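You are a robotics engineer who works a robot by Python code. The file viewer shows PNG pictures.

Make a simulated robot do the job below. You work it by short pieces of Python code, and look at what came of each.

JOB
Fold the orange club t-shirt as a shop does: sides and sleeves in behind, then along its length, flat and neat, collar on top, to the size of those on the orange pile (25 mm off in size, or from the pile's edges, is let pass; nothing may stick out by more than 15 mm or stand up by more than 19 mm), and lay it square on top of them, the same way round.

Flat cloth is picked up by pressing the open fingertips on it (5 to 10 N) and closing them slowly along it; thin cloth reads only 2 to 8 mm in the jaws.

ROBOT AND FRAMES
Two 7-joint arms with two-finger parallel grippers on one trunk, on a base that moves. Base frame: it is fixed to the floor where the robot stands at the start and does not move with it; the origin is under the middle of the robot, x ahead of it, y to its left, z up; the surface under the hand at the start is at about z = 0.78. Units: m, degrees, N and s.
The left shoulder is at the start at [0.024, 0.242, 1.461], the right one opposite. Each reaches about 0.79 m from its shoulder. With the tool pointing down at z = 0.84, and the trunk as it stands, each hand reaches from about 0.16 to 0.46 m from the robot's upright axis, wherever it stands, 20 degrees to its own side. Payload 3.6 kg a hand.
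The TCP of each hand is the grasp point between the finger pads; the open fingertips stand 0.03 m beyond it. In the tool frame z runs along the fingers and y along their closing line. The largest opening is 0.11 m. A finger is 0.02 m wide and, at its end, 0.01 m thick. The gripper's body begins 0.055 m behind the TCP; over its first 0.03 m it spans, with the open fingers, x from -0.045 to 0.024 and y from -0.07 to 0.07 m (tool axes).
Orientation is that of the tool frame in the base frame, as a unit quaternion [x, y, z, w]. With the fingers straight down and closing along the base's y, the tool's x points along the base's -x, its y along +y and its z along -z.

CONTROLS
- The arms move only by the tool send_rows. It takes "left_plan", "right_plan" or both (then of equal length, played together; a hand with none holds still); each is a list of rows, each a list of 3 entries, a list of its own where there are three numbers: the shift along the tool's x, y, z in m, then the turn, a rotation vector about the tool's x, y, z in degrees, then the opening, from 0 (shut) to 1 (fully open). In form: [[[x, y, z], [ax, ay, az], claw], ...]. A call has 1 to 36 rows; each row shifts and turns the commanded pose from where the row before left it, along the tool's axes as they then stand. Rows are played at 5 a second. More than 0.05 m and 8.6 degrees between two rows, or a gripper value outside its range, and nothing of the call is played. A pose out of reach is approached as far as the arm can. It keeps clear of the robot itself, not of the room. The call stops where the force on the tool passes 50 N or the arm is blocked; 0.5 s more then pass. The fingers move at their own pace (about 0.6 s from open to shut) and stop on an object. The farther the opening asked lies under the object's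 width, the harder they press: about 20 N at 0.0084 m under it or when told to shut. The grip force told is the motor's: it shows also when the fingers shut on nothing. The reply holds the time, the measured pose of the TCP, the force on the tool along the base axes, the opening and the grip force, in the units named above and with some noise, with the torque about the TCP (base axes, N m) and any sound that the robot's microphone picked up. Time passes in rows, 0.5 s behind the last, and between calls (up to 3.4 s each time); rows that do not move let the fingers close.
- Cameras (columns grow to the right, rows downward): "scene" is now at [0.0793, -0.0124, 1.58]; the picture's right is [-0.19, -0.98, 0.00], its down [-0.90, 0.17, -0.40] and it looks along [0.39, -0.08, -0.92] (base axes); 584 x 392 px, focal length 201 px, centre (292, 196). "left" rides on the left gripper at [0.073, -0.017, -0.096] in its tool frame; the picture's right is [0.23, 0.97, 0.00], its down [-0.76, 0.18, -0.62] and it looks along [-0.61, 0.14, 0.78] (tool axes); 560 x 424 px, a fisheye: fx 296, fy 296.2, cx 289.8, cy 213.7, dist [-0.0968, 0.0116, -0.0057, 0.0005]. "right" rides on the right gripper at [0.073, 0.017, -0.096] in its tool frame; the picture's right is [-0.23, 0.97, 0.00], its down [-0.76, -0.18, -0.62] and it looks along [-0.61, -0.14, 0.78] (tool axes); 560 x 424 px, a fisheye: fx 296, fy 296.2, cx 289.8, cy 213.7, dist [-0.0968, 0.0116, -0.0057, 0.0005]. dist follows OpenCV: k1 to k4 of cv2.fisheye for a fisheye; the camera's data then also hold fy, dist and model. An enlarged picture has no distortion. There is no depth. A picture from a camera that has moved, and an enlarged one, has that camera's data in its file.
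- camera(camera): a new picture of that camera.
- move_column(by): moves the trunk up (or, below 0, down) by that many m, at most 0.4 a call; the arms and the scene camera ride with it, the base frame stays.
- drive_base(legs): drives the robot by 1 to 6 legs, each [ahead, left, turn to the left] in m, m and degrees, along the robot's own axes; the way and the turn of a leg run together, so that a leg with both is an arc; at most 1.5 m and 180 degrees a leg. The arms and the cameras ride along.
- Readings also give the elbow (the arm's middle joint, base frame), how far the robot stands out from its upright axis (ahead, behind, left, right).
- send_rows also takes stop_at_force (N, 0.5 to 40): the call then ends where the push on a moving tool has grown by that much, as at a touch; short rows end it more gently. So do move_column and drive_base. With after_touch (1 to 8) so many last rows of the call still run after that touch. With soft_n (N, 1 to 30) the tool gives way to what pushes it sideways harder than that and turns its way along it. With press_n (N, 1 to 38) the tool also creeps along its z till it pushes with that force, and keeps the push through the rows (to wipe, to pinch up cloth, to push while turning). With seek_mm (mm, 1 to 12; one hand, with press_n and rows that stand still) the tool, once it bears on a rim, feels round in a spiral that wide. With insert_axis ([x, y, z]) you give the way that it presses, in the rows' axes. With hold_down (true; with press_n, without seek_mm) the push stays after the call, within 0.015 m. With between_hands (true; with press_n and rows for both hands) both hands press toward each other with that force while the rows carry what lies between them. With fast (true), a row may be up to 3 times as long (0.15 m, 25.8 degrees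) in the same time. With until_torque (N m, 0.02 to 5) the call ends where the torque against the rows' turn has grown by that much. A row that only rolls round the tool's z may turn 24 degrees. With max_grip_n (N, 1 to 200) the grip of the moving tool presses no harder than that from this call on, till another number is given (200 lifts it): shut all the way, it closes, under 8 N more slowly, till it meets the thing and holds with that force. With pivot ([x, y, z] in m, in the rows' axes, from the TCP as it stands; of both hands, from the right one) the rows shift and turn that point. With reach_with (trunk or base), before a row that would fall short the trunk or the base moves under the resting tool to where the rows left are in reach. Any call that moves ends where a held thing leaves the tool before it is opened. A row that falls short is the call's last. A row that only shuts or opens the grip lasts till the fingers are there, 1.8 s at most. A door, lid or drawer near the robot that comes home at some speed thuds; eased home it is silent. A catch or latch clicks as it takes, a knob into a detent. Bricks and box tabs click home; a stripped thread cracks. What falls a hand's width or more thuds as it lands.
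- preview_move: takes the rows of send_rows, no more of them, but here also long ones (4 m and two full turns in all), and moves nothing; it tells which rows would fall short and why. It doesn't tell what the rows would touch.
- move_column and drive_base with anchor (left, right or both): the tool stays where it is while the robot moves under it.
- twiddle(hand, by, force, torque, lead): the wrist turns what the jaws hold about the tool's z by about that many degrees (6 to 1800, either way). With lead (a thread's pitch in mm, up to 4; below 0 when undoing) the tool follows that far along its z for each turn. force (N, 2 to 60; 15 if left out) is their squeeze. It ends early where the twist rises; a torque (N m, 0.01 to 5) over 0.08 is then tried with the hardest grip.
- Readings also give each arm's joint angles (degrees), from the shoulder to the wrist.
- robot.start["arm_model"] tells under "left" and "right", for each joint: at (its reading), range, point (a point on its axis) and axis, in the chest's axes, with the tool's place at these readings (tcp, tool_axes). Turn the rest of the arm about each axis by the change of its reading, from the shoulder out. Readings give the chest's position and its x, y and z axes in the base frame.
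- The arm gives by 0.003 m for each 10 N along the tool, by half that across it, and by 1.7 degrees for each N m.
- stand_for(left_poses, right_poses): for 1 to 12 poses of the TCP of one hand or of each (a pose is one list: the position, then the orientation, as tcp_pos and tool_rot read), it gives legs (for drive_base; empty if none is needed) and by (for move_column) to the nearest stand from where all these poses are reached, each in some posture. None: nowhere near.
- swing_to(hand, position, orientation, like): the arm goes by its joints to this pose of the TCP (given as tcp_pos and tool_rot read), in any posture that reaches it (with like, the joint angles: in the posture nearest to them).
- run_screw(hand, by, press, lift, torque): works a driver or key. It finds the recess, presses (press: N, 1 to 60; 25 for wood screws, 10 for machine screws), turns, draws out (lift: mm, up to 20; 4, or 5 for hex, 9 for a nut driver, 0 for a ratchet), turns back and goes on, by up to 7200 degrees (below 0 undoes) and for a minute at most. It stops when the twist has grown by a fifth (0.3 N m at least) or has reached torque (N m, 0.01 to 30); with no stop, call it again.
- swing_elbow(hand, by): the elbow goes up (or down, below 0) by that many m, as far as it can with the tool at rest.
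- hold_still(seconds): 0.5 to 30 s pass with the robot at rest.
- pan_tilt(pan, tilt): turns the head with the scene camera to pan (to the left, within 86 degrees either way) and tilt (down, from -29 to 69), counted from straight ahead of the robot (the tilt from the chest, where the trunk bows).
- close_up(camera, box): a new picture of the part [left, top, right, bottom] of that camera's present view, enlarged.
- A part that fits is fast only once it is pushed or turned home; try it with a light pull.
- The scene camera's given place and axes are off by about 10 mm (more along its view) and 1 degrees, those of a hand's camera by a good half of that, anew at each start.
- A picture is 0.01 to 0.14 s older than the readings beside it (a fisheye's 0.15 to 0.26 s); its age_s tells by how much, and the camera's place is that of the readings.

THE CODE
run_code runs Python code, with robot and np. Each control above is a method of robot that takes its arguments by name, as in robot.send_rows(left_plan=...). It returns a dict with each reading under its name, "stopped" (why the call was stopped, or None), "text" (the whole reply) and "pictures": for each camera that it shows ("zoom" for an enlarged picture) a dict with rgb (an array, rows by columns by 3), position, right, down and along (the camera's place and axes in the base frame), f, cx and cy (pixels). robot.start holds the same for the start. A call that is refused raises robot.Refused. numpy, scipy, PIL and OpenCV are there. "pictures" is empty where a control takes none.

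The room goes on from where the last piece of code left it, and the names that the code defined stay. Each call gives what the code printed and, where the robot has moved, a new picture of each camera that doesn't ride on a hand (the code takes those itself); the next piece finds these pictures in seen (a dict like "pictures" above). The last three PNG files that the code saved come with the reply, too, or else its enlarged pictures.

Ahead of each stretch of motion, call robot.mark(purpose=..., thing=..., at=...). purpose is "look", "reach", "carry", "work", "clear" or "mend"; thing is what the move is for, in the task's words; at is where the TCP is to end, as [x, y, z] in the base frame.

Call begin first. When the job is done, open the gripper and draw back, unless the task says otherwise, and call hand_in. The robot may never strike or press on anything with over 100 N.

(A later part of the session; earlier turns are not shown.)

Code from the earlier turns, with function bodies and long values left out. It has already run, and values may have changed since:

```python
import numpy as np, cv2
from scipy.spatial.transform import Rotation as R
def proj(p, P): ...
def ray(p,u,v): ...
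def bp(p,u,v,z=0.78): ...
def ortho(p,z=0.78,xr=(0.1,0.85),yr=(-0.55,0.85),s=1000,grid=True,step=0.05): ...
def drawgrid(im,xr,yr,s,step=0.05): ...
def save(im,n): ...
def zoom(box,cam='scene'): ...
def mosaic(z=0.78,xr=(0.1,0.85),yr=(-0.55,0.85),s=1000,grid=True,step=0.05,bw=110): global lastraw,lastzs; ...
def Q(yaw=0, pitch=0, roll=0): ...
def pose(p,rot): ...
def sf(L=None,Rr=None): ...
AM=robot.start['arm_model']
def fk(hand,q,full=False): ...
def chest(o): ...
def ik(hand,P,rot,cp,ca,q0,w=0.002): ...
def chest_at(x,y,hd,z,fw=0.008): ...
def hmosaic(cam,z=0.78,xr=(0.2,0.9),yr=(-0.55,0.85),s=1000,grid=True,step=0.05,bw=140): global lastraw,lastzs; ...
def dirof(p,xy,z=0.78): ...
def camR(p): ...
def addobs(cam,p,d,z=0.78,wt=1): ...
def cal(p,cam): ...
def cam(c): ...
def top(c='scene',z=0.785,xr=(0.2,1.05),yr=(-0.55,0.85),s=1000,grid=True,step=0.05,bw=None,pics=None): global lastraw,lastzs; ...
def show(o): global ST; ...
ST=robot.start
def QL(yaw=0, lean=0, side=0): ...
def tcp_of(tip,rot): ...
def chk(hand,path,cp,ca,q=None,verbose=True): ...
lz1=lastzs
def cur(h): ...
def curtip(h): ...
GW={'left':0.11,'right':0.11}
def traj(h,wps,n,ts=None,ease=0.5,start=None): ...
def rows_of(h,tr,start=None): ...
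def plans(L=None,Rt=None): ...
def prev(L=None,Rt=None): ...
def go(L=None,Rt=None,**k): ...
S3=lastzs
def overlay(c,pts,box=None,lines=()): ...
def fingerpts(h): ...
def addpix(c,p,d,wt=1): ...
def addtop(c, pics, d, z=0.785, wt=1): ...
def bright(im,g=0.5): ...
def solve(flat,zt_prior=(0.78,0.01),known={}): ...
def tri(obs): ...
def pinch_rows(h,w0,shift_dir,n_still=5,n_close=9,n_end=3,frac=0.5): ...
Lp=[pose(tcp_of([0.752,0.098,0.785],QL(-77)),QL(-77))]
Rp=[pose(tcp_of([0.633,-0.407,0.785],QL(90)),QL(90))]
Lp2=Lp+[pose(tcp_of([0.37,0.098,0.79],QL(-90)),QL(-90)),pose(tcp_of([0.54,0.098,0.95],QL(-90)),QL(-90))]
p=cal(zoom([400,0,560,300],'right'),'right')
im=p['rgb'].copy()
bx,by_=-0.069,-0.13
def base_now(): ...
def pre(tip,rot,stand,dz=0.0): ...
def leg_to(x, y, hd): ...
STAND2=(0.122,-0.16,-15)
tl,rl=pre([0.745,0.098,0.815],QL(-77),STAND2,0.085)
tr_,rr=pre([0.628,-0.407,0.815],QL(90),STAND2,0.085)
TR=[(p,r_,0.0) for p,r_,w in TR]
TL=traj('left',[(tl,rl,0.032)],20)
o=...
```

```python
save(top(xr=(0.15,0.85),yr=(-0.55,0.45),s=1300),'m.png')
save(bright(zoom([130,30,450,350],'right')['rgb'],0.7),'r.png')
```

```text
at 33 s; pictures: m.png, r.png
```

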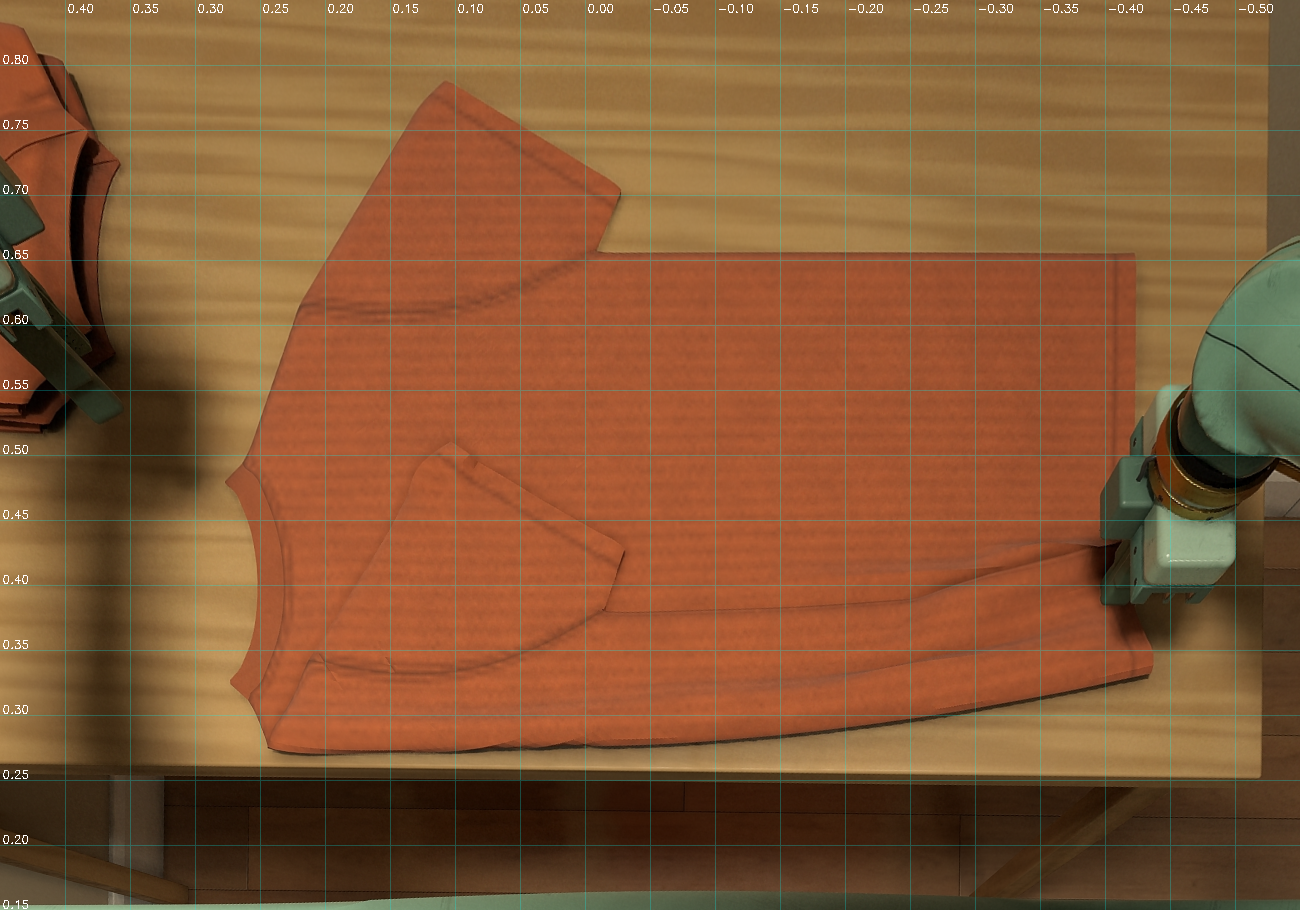

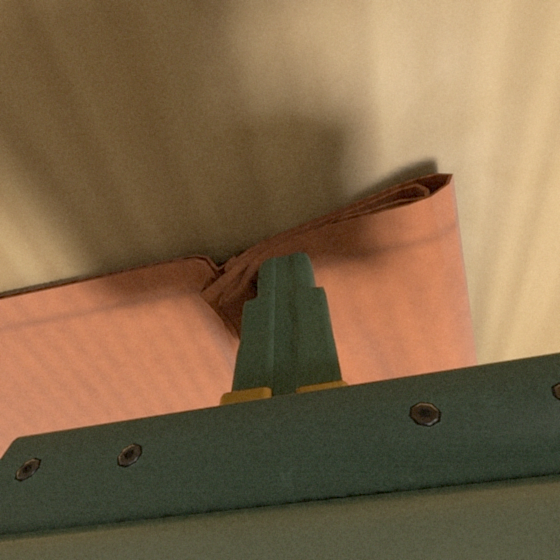

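```python
robot.mark(purpose='mend',thing='rucked hem of the orange t-shirt, drawn flat again',at=[0.331,-0.405,0.818])
t0=curtip('right'); r0=cur('right')[1]
TR=traj('right',[(t0,r0,0)],2)+traj('right',[(t0+[-0.061,0,0],r0,0)],9)
o=go(None,TR,press_n=3.5)
save(top(xr=(0.15,0.85),yr=(-0.55,0.45),s=1300),'m.png')
save(bright(zoom([130,30,450,350],'right')['rgb'],0.7),'r.png')
```

```text
right_plan 11 max step 0.0101 0.0
stopped: None
  clock 35.3;  left_tcp_pos [0.4646, 0.2824, 0.9305];  left_tool_rot [0.514, 0.858, 0.001, -0.002];  left_contact_force [0.1, -0.4, -0.4];  left_gripper_width 0.0334;  left_finger_force 0.1;  left_joint angles [48.0, 33.4, -31.5, 54.7, 78.9, -108.2, -25.3];  left_elbow [0.1769, 0.2711, 1.147];  right_tcp_pos [0.3315, -0.4054, 0.8173];  right_tool_rot [-0.707, 0.708, -0.004, -0.002];  right_contact_force [1.5, 0.6, 3.3];  right_gripper_width 0.0;  right_finger_force 15.8;  right_joint angles [36.5, 42.8, -66.0, 86.5, 74.8, -84.0, -23.6];  right_elbow [0.118, -0.564, 1.12];  right joints allow a turn about the tool's z of [200.0, -150.0];  trunk travel left (down, up) [-0.434, 0.329];  robot x, y, heading [-0.0689, -0.1298, 0.2];  stands out [0.59, 0.33, 0.5, 0.51];  chest position [-0.049, -0.13, 1.3209];  head pan, tilt [-10.8, 66.3];
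tips [0.4645 0.2825 0.9005] [ 0.3316 -0.4057  0.7873]
at 35 s; pictures: scene, m.png, r.png
```

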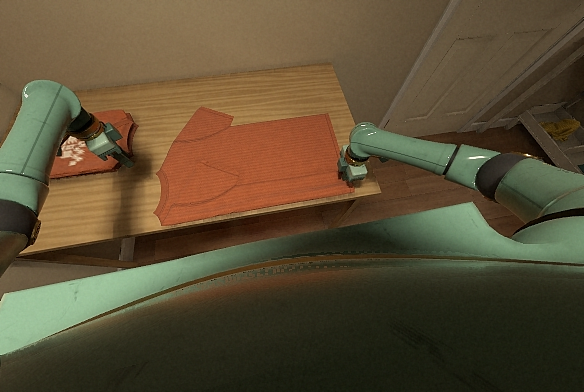

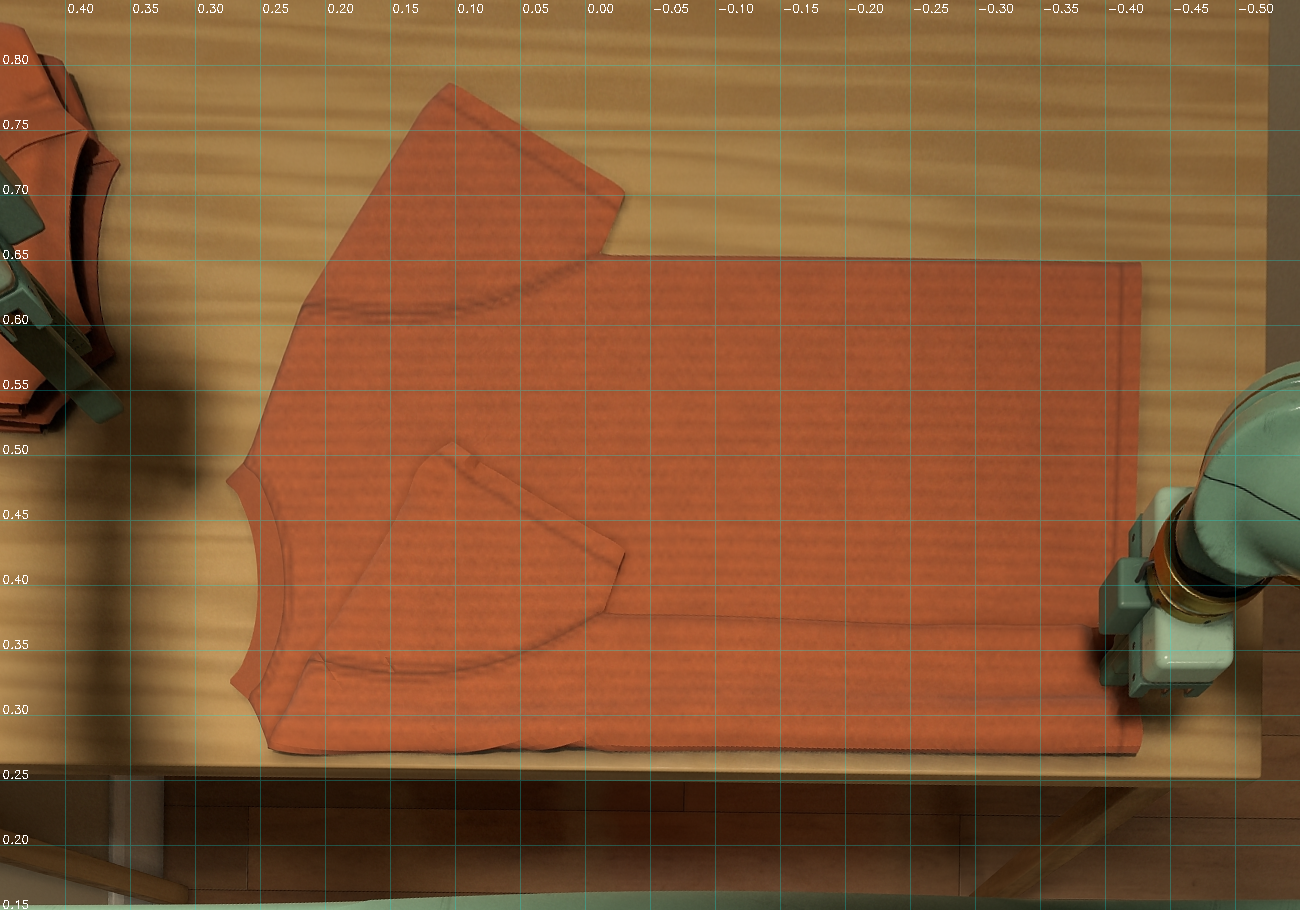

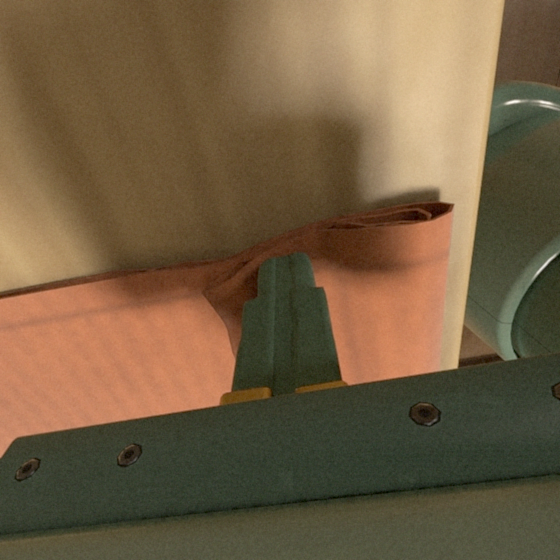

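```python
robot.mark(purpose='reach',thing='far hem corner of the orange t-shirt',at=[0.484,-0.235,0.93])
t0=curtip('right')
TR=traj('right',[(t0+[0.003,0,0.035],QL(90),0.012),(t0+[0.06,0.05,0.095],QL(95),0.032),(tr_,rr,0.032)],10,ts=[0.25,0.6,1],ease=0.4)
o=go(None,TR)
save(top(xr=(0.2,0.6),yr=(-0.5,-0.1),s=2000,step=0.02),'m.png')
save(cam('right')['rgb'],'r.png'); save(zoom([390,0,560,170],'right')['rgb'],'z.png')
```

```text
right_plan 10 max step 0.0438 3.14
stopped: None
  clock 37.8;  left_tcp_pos [0.4647, 0.2819, 0.9307];  left_tool_rot [0.515, 0.857, 0.001, -0.002];  left_contact_force [-0.1, -0.5, -0.3];  left_gripper_width 0.0334;  left_finger_force 0.0;  left_joint angles [48.0, 33.4, -31.5, 54.7, 78.9, -108.2, -25.3];  left_elbow [0.1769, 0.2711, 1.147];  right_tcp_pos [0.4835, -0.2367, 0.9291];  right_tool_rot [0.795, -0.607, -0.003, 0.002];  right_contact_force [0.1, 0.1, 0.2];  right_gripper_width 0.0321;  right_finger_force 0.1;  right_joint angles [62.0, 8.6, -66.2, 50.6, 86.6, -101.0, -36.4];  right_elbow [0.245, -0.391, 1.169];  right joints allow a turn about the tool's z of [210.0, -130.0];  trunk travel left (down, up) [-0.434, 0.329];  robot x, y, heading [-0.0689, -0.1298, 0.2];  stands out [0.61, 0.33, 0.5, 0.34];  chest position [-0.0489, -0.1307, 1.3209];  head pan, tilt [-10.8, 66.3];
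tips [0.4646 0.282  0.9007] [ 0.4833 -0.2367  0.8991]
at 38 s; pictures: scene, m.png, r.png, z.png
```

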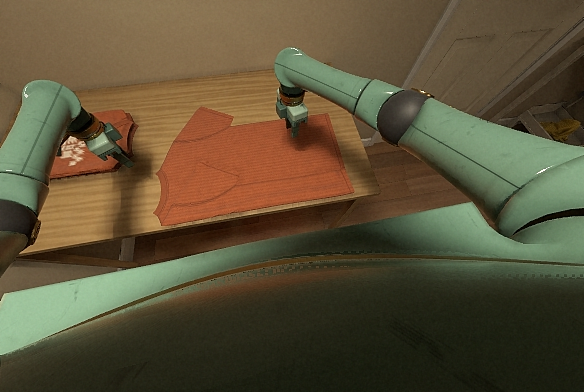

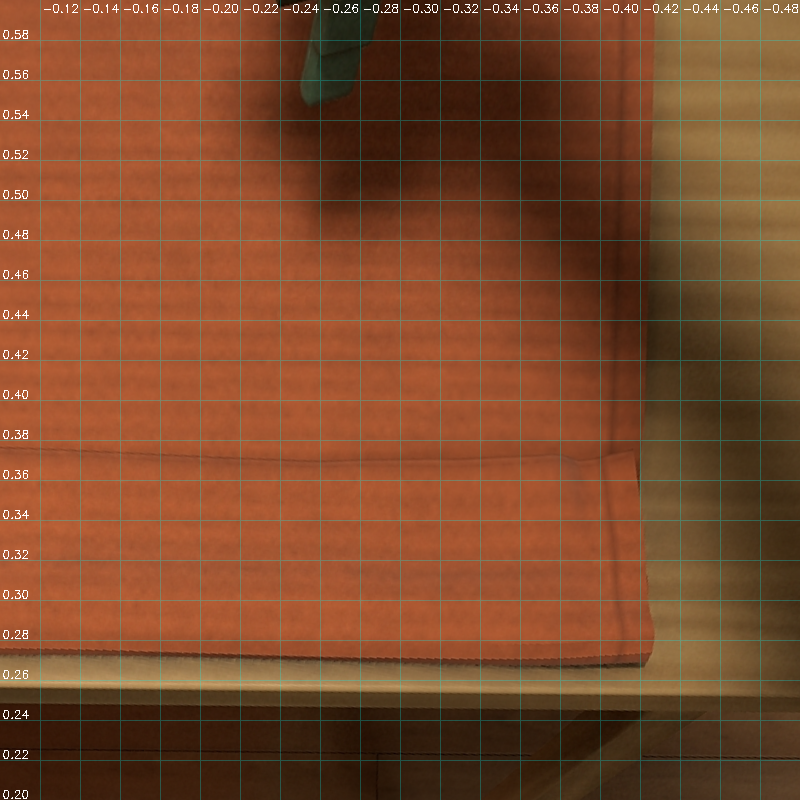

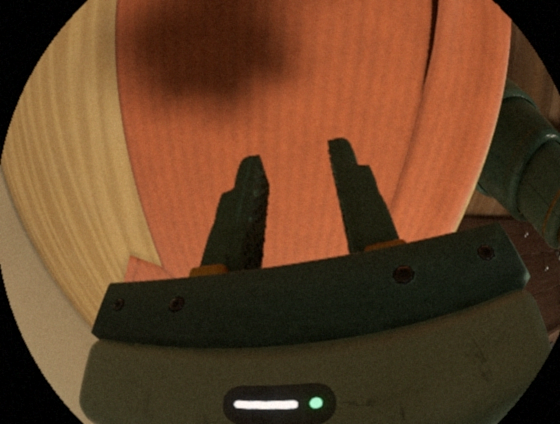

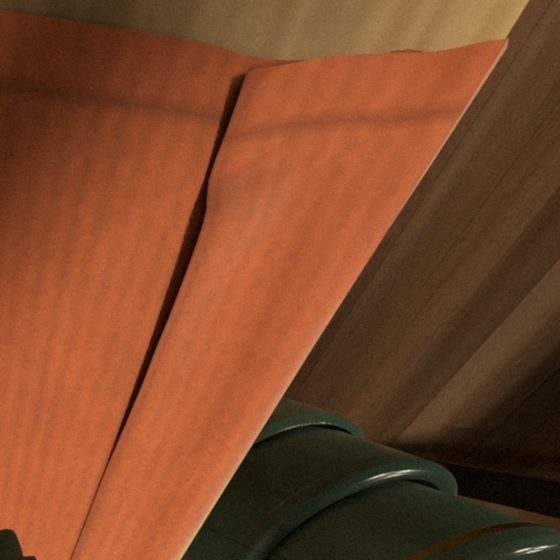

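```python
save(bright(top('scene',z=0.0,xr=(0.0,0.8),yr=(-0.9,1.3),s=600,step=0.1,pics=S3),0.5),'m.png')
a=bright(top('left',z=0.1,xr=(-0.4,0.4),yr=(-0.6,0.4),s=700,step=0.1,pics=lz1),0.5)
b=bright(top('right',z=0.1,xr=(-0.4,0.4),yr=(-0.7,0.3),s=700,step=0.1),0.5)
save(np.hstack([a,b]),'b.png')
save(top('scene',z=0.783,xr=(0.1,1.1),yr=(0.3,1.3),s=800,step=0.1),'w.png')
```

```text
at 38 s; pictures: m.png, b.png, w.png
```

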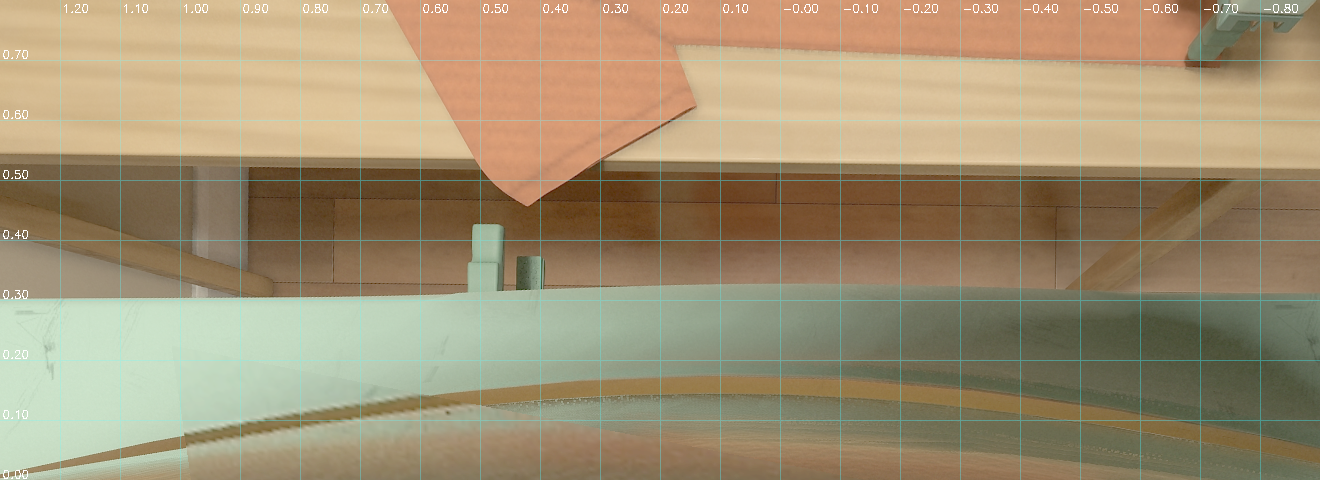

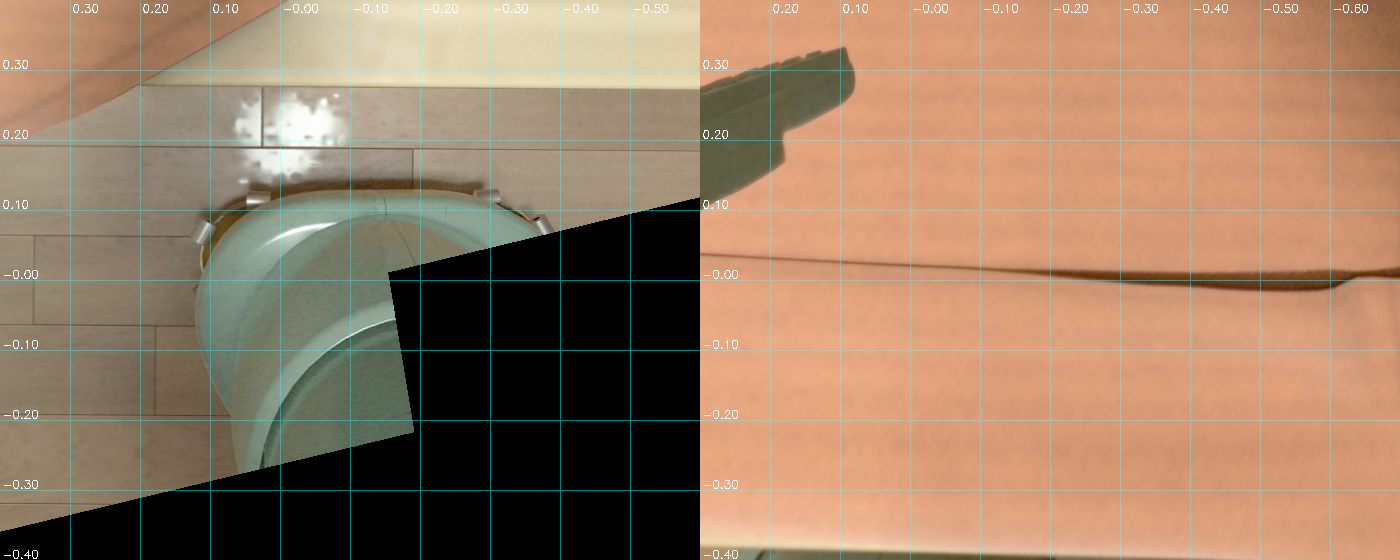

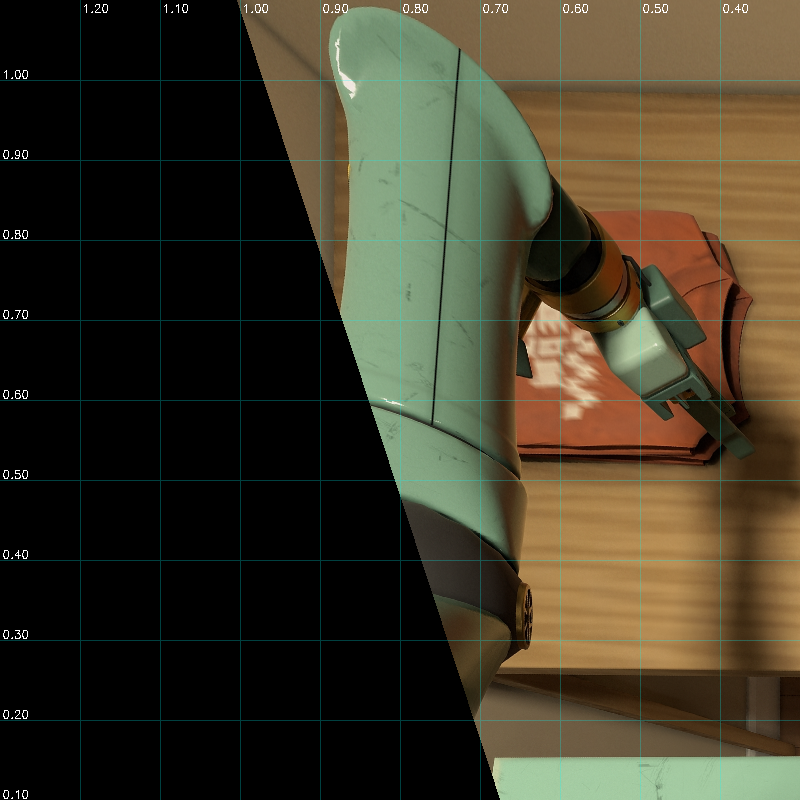

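```python
robot.mark(purpose='reach',thing='far sleeve and far hem corner of the orange t-shirt',at=[0.745,0.098,0.845])
lg=leg_to(*STAND2); print(lg)
o=robot.drive_base(legs=[lg]); show(o)
if o['stopped'] is None:
    o=robot.move_column(by=-0.08); show(o); print(np.round(o['chest axes'],3))
print(curtip('left'),curtip('right'))
save(top('left',xr=(0.66,0.83),yr=(0.02,0.19),s=4000,step=0.01),'l.png')
save(top('right',xr=(0.55,0.72),yr=(-0.48,-0.31),s=4000,step=0.01),'r.png')
```

```text
[0.19376736542857778, -0.005377144059314833, -15.2]
stopped: None
  clock 40.9;  left_tcp_pos [0.7462, 0.0956, 0.93];  left_tool_rot [0.625, 0.78, 0.002, -0.002];  left_contact_force [-0.3, -0.1, -0.4];  left_gripper_width 0.0334;  left_finger_force 0.1;  left_joint angles [48.0, 33.4, -31.5, 54.7, 78.9, -108.2, -25.3];  left_elbow [0.465, 0.1609, 1.1469];  right_tcp_pos [0.6262, -0.4085, 0.9284];  right_tool_rot [-0.706, 0.708, 0.004, -0.001];  right_contact_force [0.1, 0.0, 0.3];  right_gripper_width 0.0321;  right_finger_force 0.0;  right_joint angles [61.8, 8.6, -66.3, 50.8, 86.4, -100.8, -36.3];  right_elbow [0.3543, -0.496, 1.168];  trunk travel left (down, up) [-0.434, 0.329];  robot x, y, heading [0.1198, -0.1616, -15.4];  stands out [0.61, 0.3, 0.5, 0.34];  chest position [0.1414, -0.1656, 1.321];  head pan, tilt [-10.8, 66.3];
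stopped: None
  clock 42.5;  left_tcp_pos [0.7455, 0.0953, 0.8513];  left_tool_rot [0.625, 0.781, 0.002, -0.002];  left_contact_force [-0.1, -0.5, -0.5];  left_gripper_width 0.0334;  left_finger_force 0.1;  left_joint angles [46.4, 35.6, -29.3, 61.9, 80.6, -111.2, -21.6];  left_elbow [0.4671, 0.1721, 1.057];  right_tcp_pos [0.6254, -0.4089, 0.8495];  right_tool_rot [-0.706, 0.708, 0.004, -0.001];  right_contact_force [0.2, -0.2, 0.5];  right_gripper_width 0.0321;  right_finger_force 0.0;  right_joint angles [57.1, 8.7, -53.6, 58.8, 79.4, -110.7, -32.0];  right_elbow [0.3521, -0.4988, 1.0579];  trunk travel left (down, up) [-0.354, 0.409];  robot x, y, heading [0.1196, -0.1615, -15.4];  stands out [0.61, 0.3, 0.5, 0.34];  chest position [0.157, -0.1707, 1.2415];  head pan, tilt [-10.8, 66.3];
[[ 0.96  -0.261 -0.103]
 [ 0.263  0.965  0.   ]
 [ 0.099 -0.027  0.995]]
[0.74548129 0.09546862 0.82130048] [ 0.62518802 -0.4087724   0.81950102]
at 42 s; pictures: scene, l.png, r.png
```

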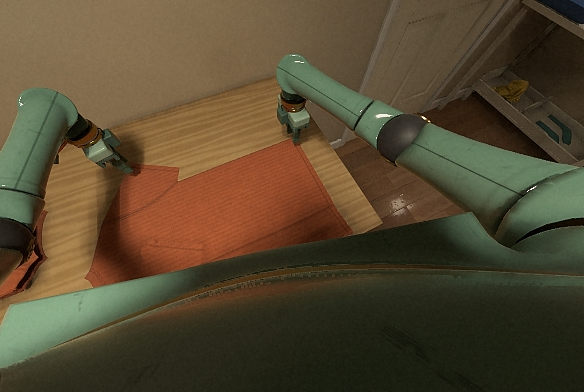

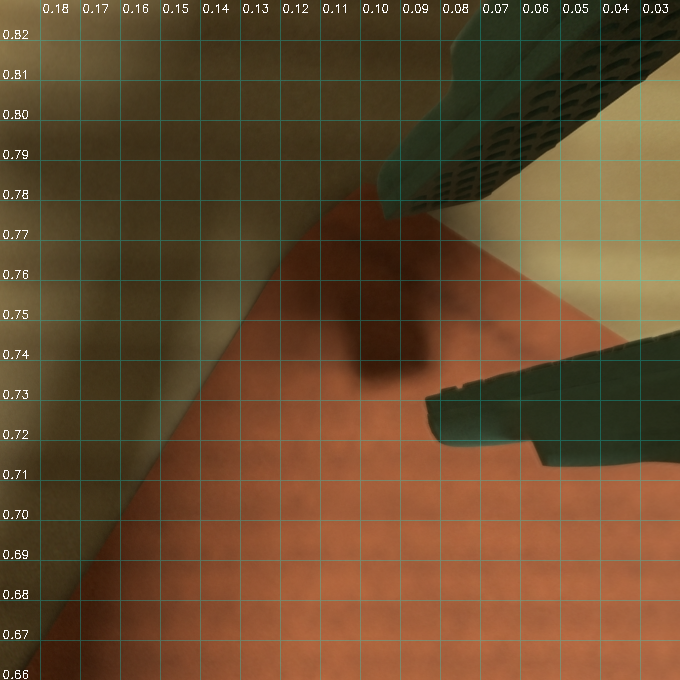

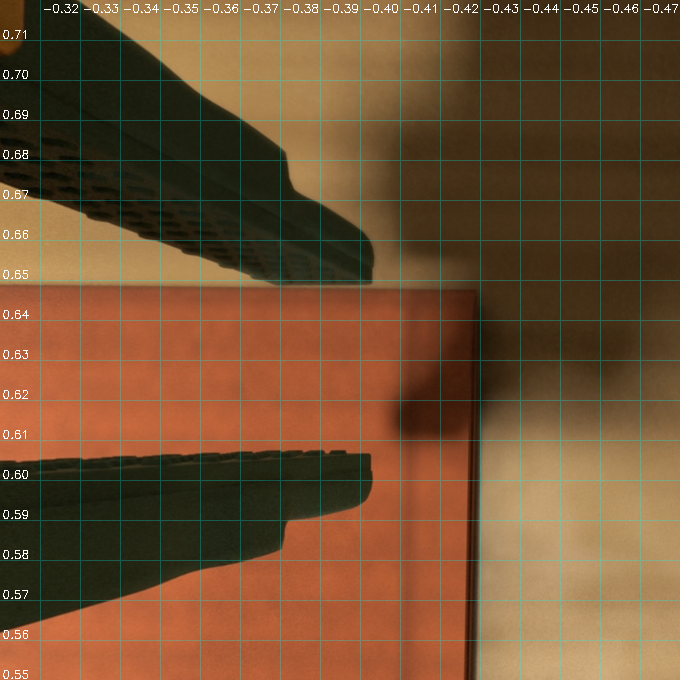

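```python
robot.mark(purpose='reach',thing='far sleeve tip and far hem corner of the orange t-shirt',at=[0.742,0.090,0.815])
TL=traj('left',[([0.7565,0.0935,0.791],QL(-77),0.032)],4)
TR=traj('right',[([0.6245,-0.412,0.791],QL(89.2),0.032)],4)
o=go(TL,TR)
def pinch2(h,w0,shift_dir,n_still=4,n_close=5,n_end=3,wend=0.005):
    p,r_,_=cur(h); d=r_.inv().apply(np.array(shift_dir,float)); d[2]=0
    rows=[[[0,0,0],[0,0,0],w0/0.11] for _ in range(n_still)]
    ws=np.linspace(w0,0,n_close+1)
    for i in range(n_close):
        dw=max(ws[i],wend)-max(ws[i+1],wend)
        rows.append([[float(x) for x in d*0.5*dw],[0,0,0],float(ws[i+1]/0.11)])
    rows+=[[[0,0,0],[0,0,0],0.0] for _ in range(n_end)]
    return rows
o=robot.send_rows(left_plan=pinch2('left',0.032,[-0.974,-0.225,0]),right_plan=pinch2('right',0.032,[-1,0.014,0]),press_n=7); GW['left']=GW['right']=0; show(o); print(curtip('left'),curtip('right'))
save(bright(zoom([170,50,430,310],'left')['rgb'],0.6),'l.png'); save(bright(zoom([160,50,420,310],'right')['rgb'],0.6),'r.png')
```

```text
left_plan 4 max step 0.0106 0.15
right_plan 4 max step 0.0095 0.26
stopped: None
  clock 43.9;  left_tcp_pos [0.7564, 0.0934, 0.8201];  left_tool_rot [0.625, 0.781, 0.001, 0.001];  left_contact_force [-0.4, -0.5, -0.3];  left_gripper_width 0.0334;  left_finger_force 0.1;  left_joint angles [48.6, 32.0, -30.5, 51.6, 75.0, -102.7, -29.6];  left_elbow [0.4759, 0.1508, 1.056];  right_tcp_pos [0.6251, -0.4124, 0.8197];  right_tool_rot [-0.703, 0.711, 0.001, -0.001];  right_contact_force [0.0, 0.1, 0.0];  right_gripper_width 0.0321;  right_finger_force 0.1;  right_joint angles [55.9, 7.5, -54.4, 53.9, 75.1, -104.1, -36.7];  right_elbow [0.35, -0.491, 1.0519];  left joints allow a turn about the tool's z of [140.0, -250.0];  right joints allow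 a turn about the tool's z of [230.0, -130.0];  trunk travel left (down, up) [-0.354, 0.409];  robot x, y, heading [0.1196, -0.1615, -15.4];  stands out [0.61, 0.3, 0.5, 0.34];  chest position [0.1575, -0.1707, 1.2414];  head pan, tilt [-10.8, 66.3];
tips [0.7565 0.0934 0.7901] [ 0.625  -0.4124  0.7897]
stopped: None
  clock 46.5;  left_tcp_pos [0.7445, 0.0904, 0.8161];  left_tool_rot [0.622, 0.783, 0.001, 0.001];  left_contact_force [1.1, 0.0, 5.8];  left_mean force [1.25, 0.21, 6.7];  left_gripper_width 0.0022;  left_finger_force 20.7;  left_joint angles [45.7, 33.0, -30.2, 56.3, 75.6, -103.6, -26.6];  left_elbow [0.466, 0.1592, 1.0481];  right_tcp_pos [0.6123, -0.4114, 0.8151];  right_tool_rot [-0.704, 0.71, -0.001, 0.001];  right_contact_force [1.5, 0.1, 7.5];  right_mean force [1.4, -0.24, 7.21];  right_gripper_width 0.0034;  right_finger_force 20.2;  right_joint angles [53.7, 9.5, -54.7, 58.8, 75.1, -105.0, -34.5];  right_elbow [0.3391, -0.5001, 1.0429];  left joints allow a turn about the tool's z of [140.0, -250.0];  right joints allow a turn about the tool's z of [230.0, -140.0];  trunk travel left (down, up) [-0.354, 0.409];  robot x, y, heading [0.1196, -0.1615, -15.4];  stands out [0.6, 0.3, 0.49, 0.35];  chest position [0.1567, -0.1706, 1.2414];  head pan, tilt [-10.8, 66.3];
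[0.7445843  0.09040966 0.78610012] [ 0.61238486 -0.41140036  0.78510012]
at 47 s; pictures: scene, l.png, r.png
```

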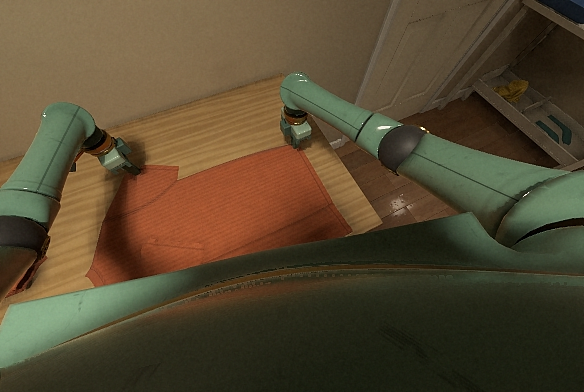

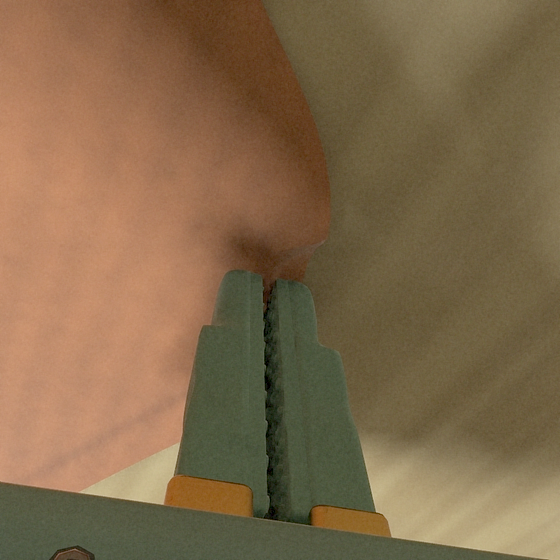

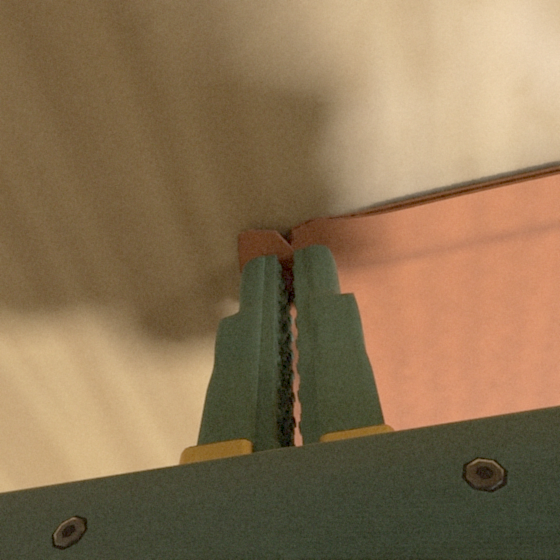

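```python
def chest_model(x,y,hd,z=1.2414):
    off=np.interp(z,[1.12,1.2414,1.321,1.461],[0.075,0.038,0.020,0.008]); pit=np.interp(z,[1.12,1.2414,1.321,1.461],[11,5.9,3.1,0.6])
    Rz=R.from_euler('z',hd,degrees=True); return np.array([x,y,z])+Rz.apply([off,0,0]),(Rz*R.from_euler('y',pit,degrees=True)).as_matrix()
def shoulder(h,cp,ca): return cp+ca@np.array(AM[h]['point'][1])
def ext(h,tip,rot,cp,ca): return np.linalg.norm(np.array(tip)-0.22*rot.as_matrix()[:,2]-shoulder(h,cp,ca))
def exts(stand,z,L,Rt):
    cp,ca=chest_model(*stand,z)
    print(stand,z,'L',[round(ext('left',t,r_,cp,ca),3) for t,r_ in L],'R',[round(ext('right',t,r_,cp,ca),3) for t,r_ in Rt])
Lf=[([0.56,0.09,0.965],QL(-90)),([0.42,0.09,0.92],QL(-90,10)),([0.354,0.09,0.80],QL(-90,28)),([0.31,0.09,0.81],QL(-90,15)),([0.33,0.09,0.9],QL(-90,0))]
Rf=[([0.548,-0.411,0.842],QL(90,10)),([0.484,-0.411,0.80],QL(90,28)),([0.45,-0.411,0.79],QL(90,0))]
Lh=[([0.495,-0.405,0.787],QL(0)),([0.495,-0.24,0.95],QL(0)),([0.495,-0.09,1.09],QL(0))]; Rh=[([0.315,t[1],t[2]],r_) for t,r_ in Lh]
for stand in [(0.03,-0.2,-15),(0.03,-0.25,-15),(0.03,-0.25,-22),(0.0,-0.28,-15),(0.03,-0.3,-15),(0.03,-0.25,-30)]:
    exts(stand,1.2414,Lf,Rf); exts(stand,1.2414,Lh,Rh)
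print('second leg')
Lh2=[([0.495,-0.09,1.09],QL(0)),([0.495,0.08,0.95],QL(0,0,-15)),([0.495,0.22,0.805],QL(0,0,-30)),([0.495,0.26,0.81],QL(0,0,-10))]; Rh2=[([0.315,t[1],t[2]],r_) for t,r_ in Lh2]
Lc=[([0.505,-0.07,0.79],QL(0,30)),([0.505,0.1,0.96],QL(0,30)),([0.505,0.27,1.15],QL(0,30))]; Rc=[([0.305,t[1],t[2]],r_) for t,r_ in Lc]
for stand in [(0.03,0.1,-15),(0.03,0.15,-15),(0.0,0.15,-15),(0.0,0.12,0),(-0.03,0.12,-15)]:
    exts(stand,1.2414,Lh2,Rh2); exts(stand,1.2414,Lc,Rc)
print('place')
Lq=[([0.755,0.38,1.15],QL(0,30)),([0.755,0.55,0.99],QL(0,30)),([0.755,0.71,0.83],QL(0,30))]; Rq=[([0.555,t[1],t[2]],r_) for t,r_ in Lq]
for stand in [(0.12,0.5,0),(0.12,0.45,0),(0.12,0.5,-8),(0.12,0.4,0)]:
    exts(stand,1.2414,Lq,Rq)
```

```text
(0.03, -0.2, -15) 1.2414 L [np.float64(0.422), np.float64(0.265), np.float64(0.275), np.float64(0.251), np.float64(0.229)] R [np.float64(0.521), np.float64(0.435), np.float64(0.486)]
(0.03, -0.2, -15) 1.2414 L [np.float64(0.595), np.float64(0.438), np.float64(0.37)] R [np.float64(0.376), np.float64(0.365), np.float64(0.468)]
(0.03, -0.25, -15) 1.2414 L [np.float64(0.433), np.float64(0.283), np.float64(0.292), np.float64(0.27), np.float64(0.249)] R [np.float64(0.527), np.float64(0.443), np.float64(0.493)]
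(0.03, -0.25, -15) 1.2414 L [np.float64(0.56), np.float64(0.411), np.float64(0.359)] R [np.float64(0.385), np.float64(0.396), np.float64(0.507)]
(0.03, -0.25, -22) 1.2414 L [np.float64(0.413), np.float64(0.27), np.float64(0.291), np.float64(0.269), np.float64(0.24)] R [np.float64(0.554), np.float64(0.467), np.float64(0.519)]
(0.03, -0.25, -22) 1.2414 L [np.float64(0.534), np.float64(0.381), np.float64(0.332)] R [np.float64(0.408), np.float64(0.417), np.float64(0.523)]
(0.0, -0.28, -15) 1.2414 L [np.float64(0.47), np.float64(0.321), np.float64(0.317), np.float64(0.297), np.float64(0.287)] R [np.float64(0.56), np.float64(0.474), np.float64(0.525)]
(0.0, -0.28, -15) 1.2414 L [np.float64(0.561), np.float64(0.423), np.float64(0.385)] R [np.float64(0.416), np.float64(0.438), np.float64(0.548)]
(0.03, -0.3, -15) 1.2414 L [np.float64(0.449), np.float64(0.308), np.float64(0.316), np.float64(0.296), np.float64(0.277)] R [np.float64(0.537), np.float64(0.455), np.float64(0.504)]
(0.03, -0.3, -15) 1.2414 L [np.float64(0.528), np.float64(0.388), np.float64(0.354)] R [np.float64(0.4), np.float64(0.43), np.float64(0.548)]
(0.03, -0.25, -30) 1.2414 L [np.float64(0.397), np.float64(0.262), np.float64(0.297), np.float64(0.274), np.float64(0.238)] R [np.float64(0.585), np.float64(0.494), np.float64(0.548)]
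(0.03, -0.25, -30) 1.2414 L [np.float64(0.503), np.float64(0.347), np.float64(0.303)] R [np.float64(0.433), np.float64(0.439), np.float64(0.539)]
second leg
(0.03, 0.1, -15) 1.2414 L [np.float64(0.541), np.float64(0.399), np.float64(0.424), np.float64(0.408)] R [np.float64(0.306), np.float64(0.415), np.float64(0.611), np.float64(0.574)]
(0.03, 0.1, -15) 1.2414 L [np.float64(0.528), np.float64(0.342), np.float64(0.271)] R [np.float64(0.321), np.float64(0.315), np.float64(0.463)]
(0.03, 0.15, -15) 1.2414 L [np.float64(0.579), np.float64(0.424), np.float64(0.426), np.float64(0.413)] R [np.float64(0.301), np.float64(0.383), np.float64(0.573), np.float64(0.537)]
(0.03, 0.15, -15) 1.2414 L [np.float64(0.566), np.float64(0.376), np.float64(0.284)] R [np.float64(0.312), np.float64(0.277), np.float64(0.419)]
(0.0, 0.15, -15) 1.2414 L [np.float64(0.598), np.float64(0.449), np.float64(0.451), np.float64(0.439)] R [np.float64(0.33), np.float64(0.406), np.float64(0.589), np.float64(0.553)]
(0.0, 0.15, -15) 1.2414 L [np.float64(0.58), np.float64(0.396), np.float64(0.311)] R [np.float64(0.33), np.float64(0.297), np.float64(0.432)]
(0.0, 0.12, 0) 1.2414 L [np.float64(0.633), np.float64(0.498), np.float64(0.502), np.float64(0.491)] R [np.float64(0.269), np.float64(0.373), np.float64(0.574), np.float64(0.537)]
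(0.0, 0.12, 0) 1.2414 L [np.float64(0.606), np.float64(0.436), np.float64(0.364)] R [np.float64(0.298), np.float64(0.276), np.float64(0.427)]
(-0.03, 0.12, -15) 1.2414 L [np.float64(0.595), np.float64(0.461), np.float64(0.475), np.float64(0.461)] R [np.float64(0.361), np.float64(0.447), np.float64(0.627), np.float64(0.593)]
(-0.03, 0.12, -15) 1.2414 L [np.float64(0.573), np.float64(0.399), np.float64(0.33)] R [np.float64(0.353), np.float64(0.337), np.float64(0.472)]
place
(0.12, 0.5, 0) 1.2414 L [np.float64(0.6), np.float64(0.509), np.float64(0.517)] R [np.float64(0.311), np.float64(0.4), np.float64(0.569)]
(0.12, 0.45, 0) 1.2414 L [np.float64(0.571), np.float64(0.492), np.float64(0.517)] R [np.float64(0.333), np.float64(0.438), np.float64(0.609)]
(0.12, 0.5, -8) 1.2414 L [np.float64(0.568), np.float64(0.475), np.float64(0.487)] R [np.float64(0.343), np.float64(0.428), np.float64(0.59)]
(0.12, 0.4, 0) 1.2414 L [np.float64(0.545), np.float64(0.48), np.float64(0.521)] R [np.float64(0.362), np.float64(0.478), np.float64(0.651)]
at 47 s; pictures: none, as the robot has not moved
```

```python
n=11
ts=[0.5,1]
TL=traj('left',[([0.69,0.090,0.895],QL(-82,0),0),([0.565,0.090,0.962],QL(-90,0),0)],n,ts=ts)
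TR=traj('right',[([0.594,-0.411,0.820],QL(89.5,3),0),([0.552,-0.411,0.840],QL(90,10),0)],n,ts=ts)
o=prev(TL,TR)
if 'every row' in o['text']:
    robot.mark(purpose='work',thing='far side and sleeve of the orange t-shirt, folded in',at=[0.34,0.09,0.827])
    o=go(TL,TR)
    save(cam('right')['rgb'],'r.png'); save(cam('left')['rgb'],'l.png'); save(zoom([70,100,370,301])['rgb'],'s.png')
```

```text
left_plan 11 max step 0.0336 2.06
right_plan 11 max step 0.0117 1.81
every row is in reach
left_plan 11 max step 0.0336 2.06
right_plan 11 max step 0.0117 1.81
stopped: None
  clock 52.8;  left_tcp_pos [0.5638, 0.0907, 0.989];  left_tool_rot [0.706, 0.708, 0.0, -0.001];  left_contact_force [-0.1, 0.0, -0.6];  left_gripper_width 0.0022;  left_finger_force 20.1;  left_joint angles [29.9, 69.3, -26.4, 124.6, 117.2, -124.2, 10.7];  left_elbow [0.386, 0.3151, 1.138];  right_tcp_pos [0.5454, -0.4114, 0.8663];  right_tool_rot [-0.703, 0.706, -0.062, 0.058];  right_contact_force [0.4, 0.1, 0.2];  right_gripper_width 0.0034;  right_finger_force 20.3;  right_joint angles [44.7, 25.3, -54.5, 97.2, 76.8, -113.5, -15.6];  right_elbow [0.2731, -0.5689, 1.0217];  left joints allow a turn about the tool's z of [200.0, -160.0];  right joints allow a turn about the tool's z of [210.0, -160.0];  trunk travel left (down, up) [-0.354, 0.409];  robot x, y, heading [0.1196, -0.1615, -15.4];  stands out [0.52, 0.3, 0.61, 0.43];  chest position [0.1574, -0.1708, 1.2414];  head pan, tilt [-10.8, 66.3];
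tips [0.5638 0.0907 0.959 ] [ 0.5505 -0.4116  0.8367]
at 53 s; pictures: scene, r.png, l.png, s.png
```

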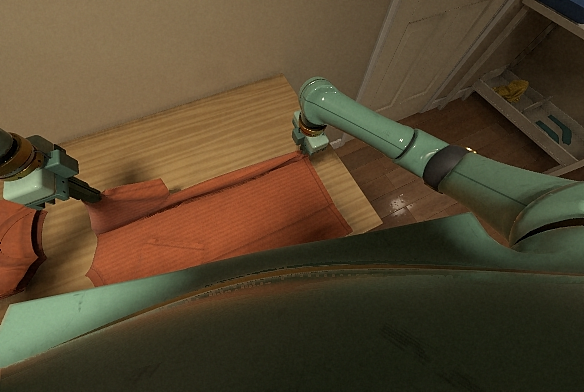

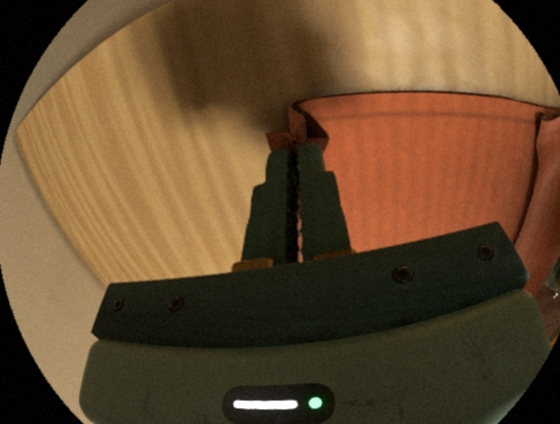

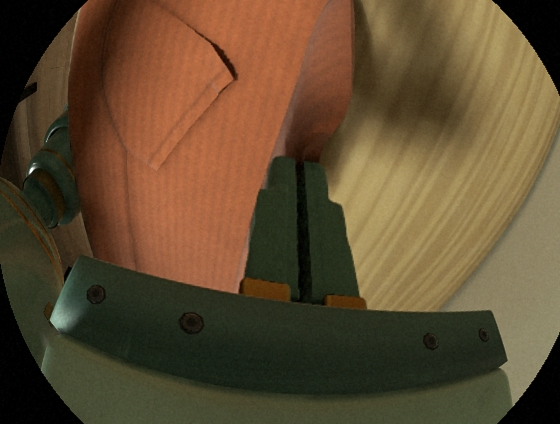

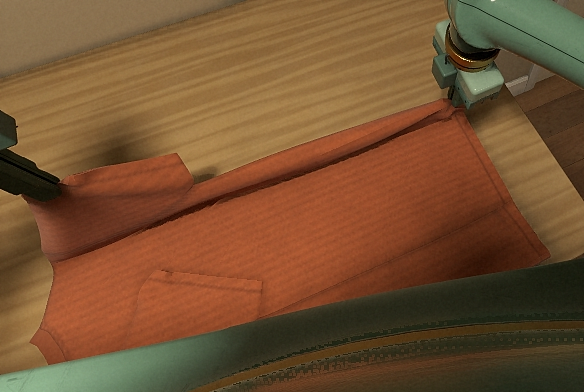

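```python
lg=leg_to(0.02,-0.275,-15.4); lg[2]=0.0; print(lg)
o=robot.drive_base(legs=[lg],anchor='both'); show(o); print(curtip('left'),curtip('right'))
n=13
ts=[0.5,1]
TL=traj('left',[([0.435,0.090,0.925],QL(-90,12),0),([0.354,0.090,0.803],QL(-90,28),0)],n,ts=ts)
TR=traj('right',[([0.507,-0.411,0.830],QL(90,19),0),([0.484,-0.411,0.801],QL(90,28),0)],n,ts=ts)
o2=prev(TL,TR)
if o['stopped'] is None and 'every row' in o2['text']:
    o=go(TL,TR)
    save(top(xr=(0.2,0.75),yr=(-0.55,0.45),s=1300),'m.png')
    save(cam('right')['rgb'],'r.png'); save(cam('left')['rgb'],'l.png')
```

```text
[-0.06588328292696456, -0.1358742176822577, 0.0]
stopped: None
  clock 57.5;  left_tcp_pos [0.5643, 0.0952, 0.988];  left_tool_rot [0.706, 0.708, -0.001, -0.003];  left_contact_force [-0.1, -0.7, -0.5];  left_gripper_width 0.0022;  left_finger_force 20.0;  left_joint angles [33.5, 66.2, -19.2, 93.6, 114.2, -126.7, -18.6];  left_elbow [0.298, 0.197, 1.1329];  right_tcp_pos [0.545, -0.4058, 0.8665];  right_tool_rot [-0.703, 0.706, -0.062, 0.062];  right_contact_force [0.2, 0.0, 0.1];  right_gripper_width 0.0034;  right_finger_force 20.0;  right_joint angles [56.6, -1.0, -58.5, 62.4, 67.8, -103.9, -22.5];  right_elbow [0.2631, -0.5548, 1.055];  trunk travel left (down, up) [-0.355, 0.408];  robot x, y, heading [0.019, -0.269, -15.3];  stands out [0.59, 0.33, 0.59, 0.3];  chest position [0.0577, -0.2796, 1.2415];  head pan, tilt [-10.8, 66.3];
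[0.56413015 0.09528462 0.9580006 ] [ 0.55023974 -0.40581116  0.83696113]
left_plan 13 max step 0.0304 3.54
right_plan 13 max step 0.0095 2.06
every row is in reach
left_plan 13 max step 0.0304 3.54
right_plan 13 max step 0.0095 2.06
stopped: None
  clock 60.6;  left_tcp_pos [0.3403, 0.0899, 0.8296];  left_tool_rot [0.687, 0.686, 0.17, 0.171];  left_contact_force [0.5, 0.7, -1.7];  left_gripper_width 0.0022;  left_finger_force 19.8;  left_joint angles [-42.6, 13.5, 31.0, 131.2, 50.6, -73.2, -67.1];  left_elbow [-0.038, 0.0871, 1.022];  right_tcp_pos [0.4702, -0.411, 0.8277];  right_tool_rot [-0.685, 0.687, -0.172, 0.171];  right_contact_force [0.1, 0.0, 0.2];  right_gripper_width 0.0034;  right_finger_force 19.6;  right_joint angles [40.8, 14.7, -66.3, 93.5, 43.2, -91.7, -11.7];  right_elbow [0.1791, -0.6191, 0.993];  left joints allow a turn about the tool's z of [160.0, -80.0];  right joints allow a turn about the tool's z of [120.0, -210.0];  trunk travel left (down, up) [-0.355, 0.408];  robot x, y, heading [0.0191, -0.2689, -15.3];  stands out [0.5, 0.33, 0.51, 0.36];  chest position [0.0575, -0.2796, 1.2414];  head pan, tilt [-10.8, 66.3];
tips [0.3543 0.0898 0.8031] [ 0.4843 -0.4111  0.8012]
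at 61 s; pictures: scene, m.png, r.png, l.png
```

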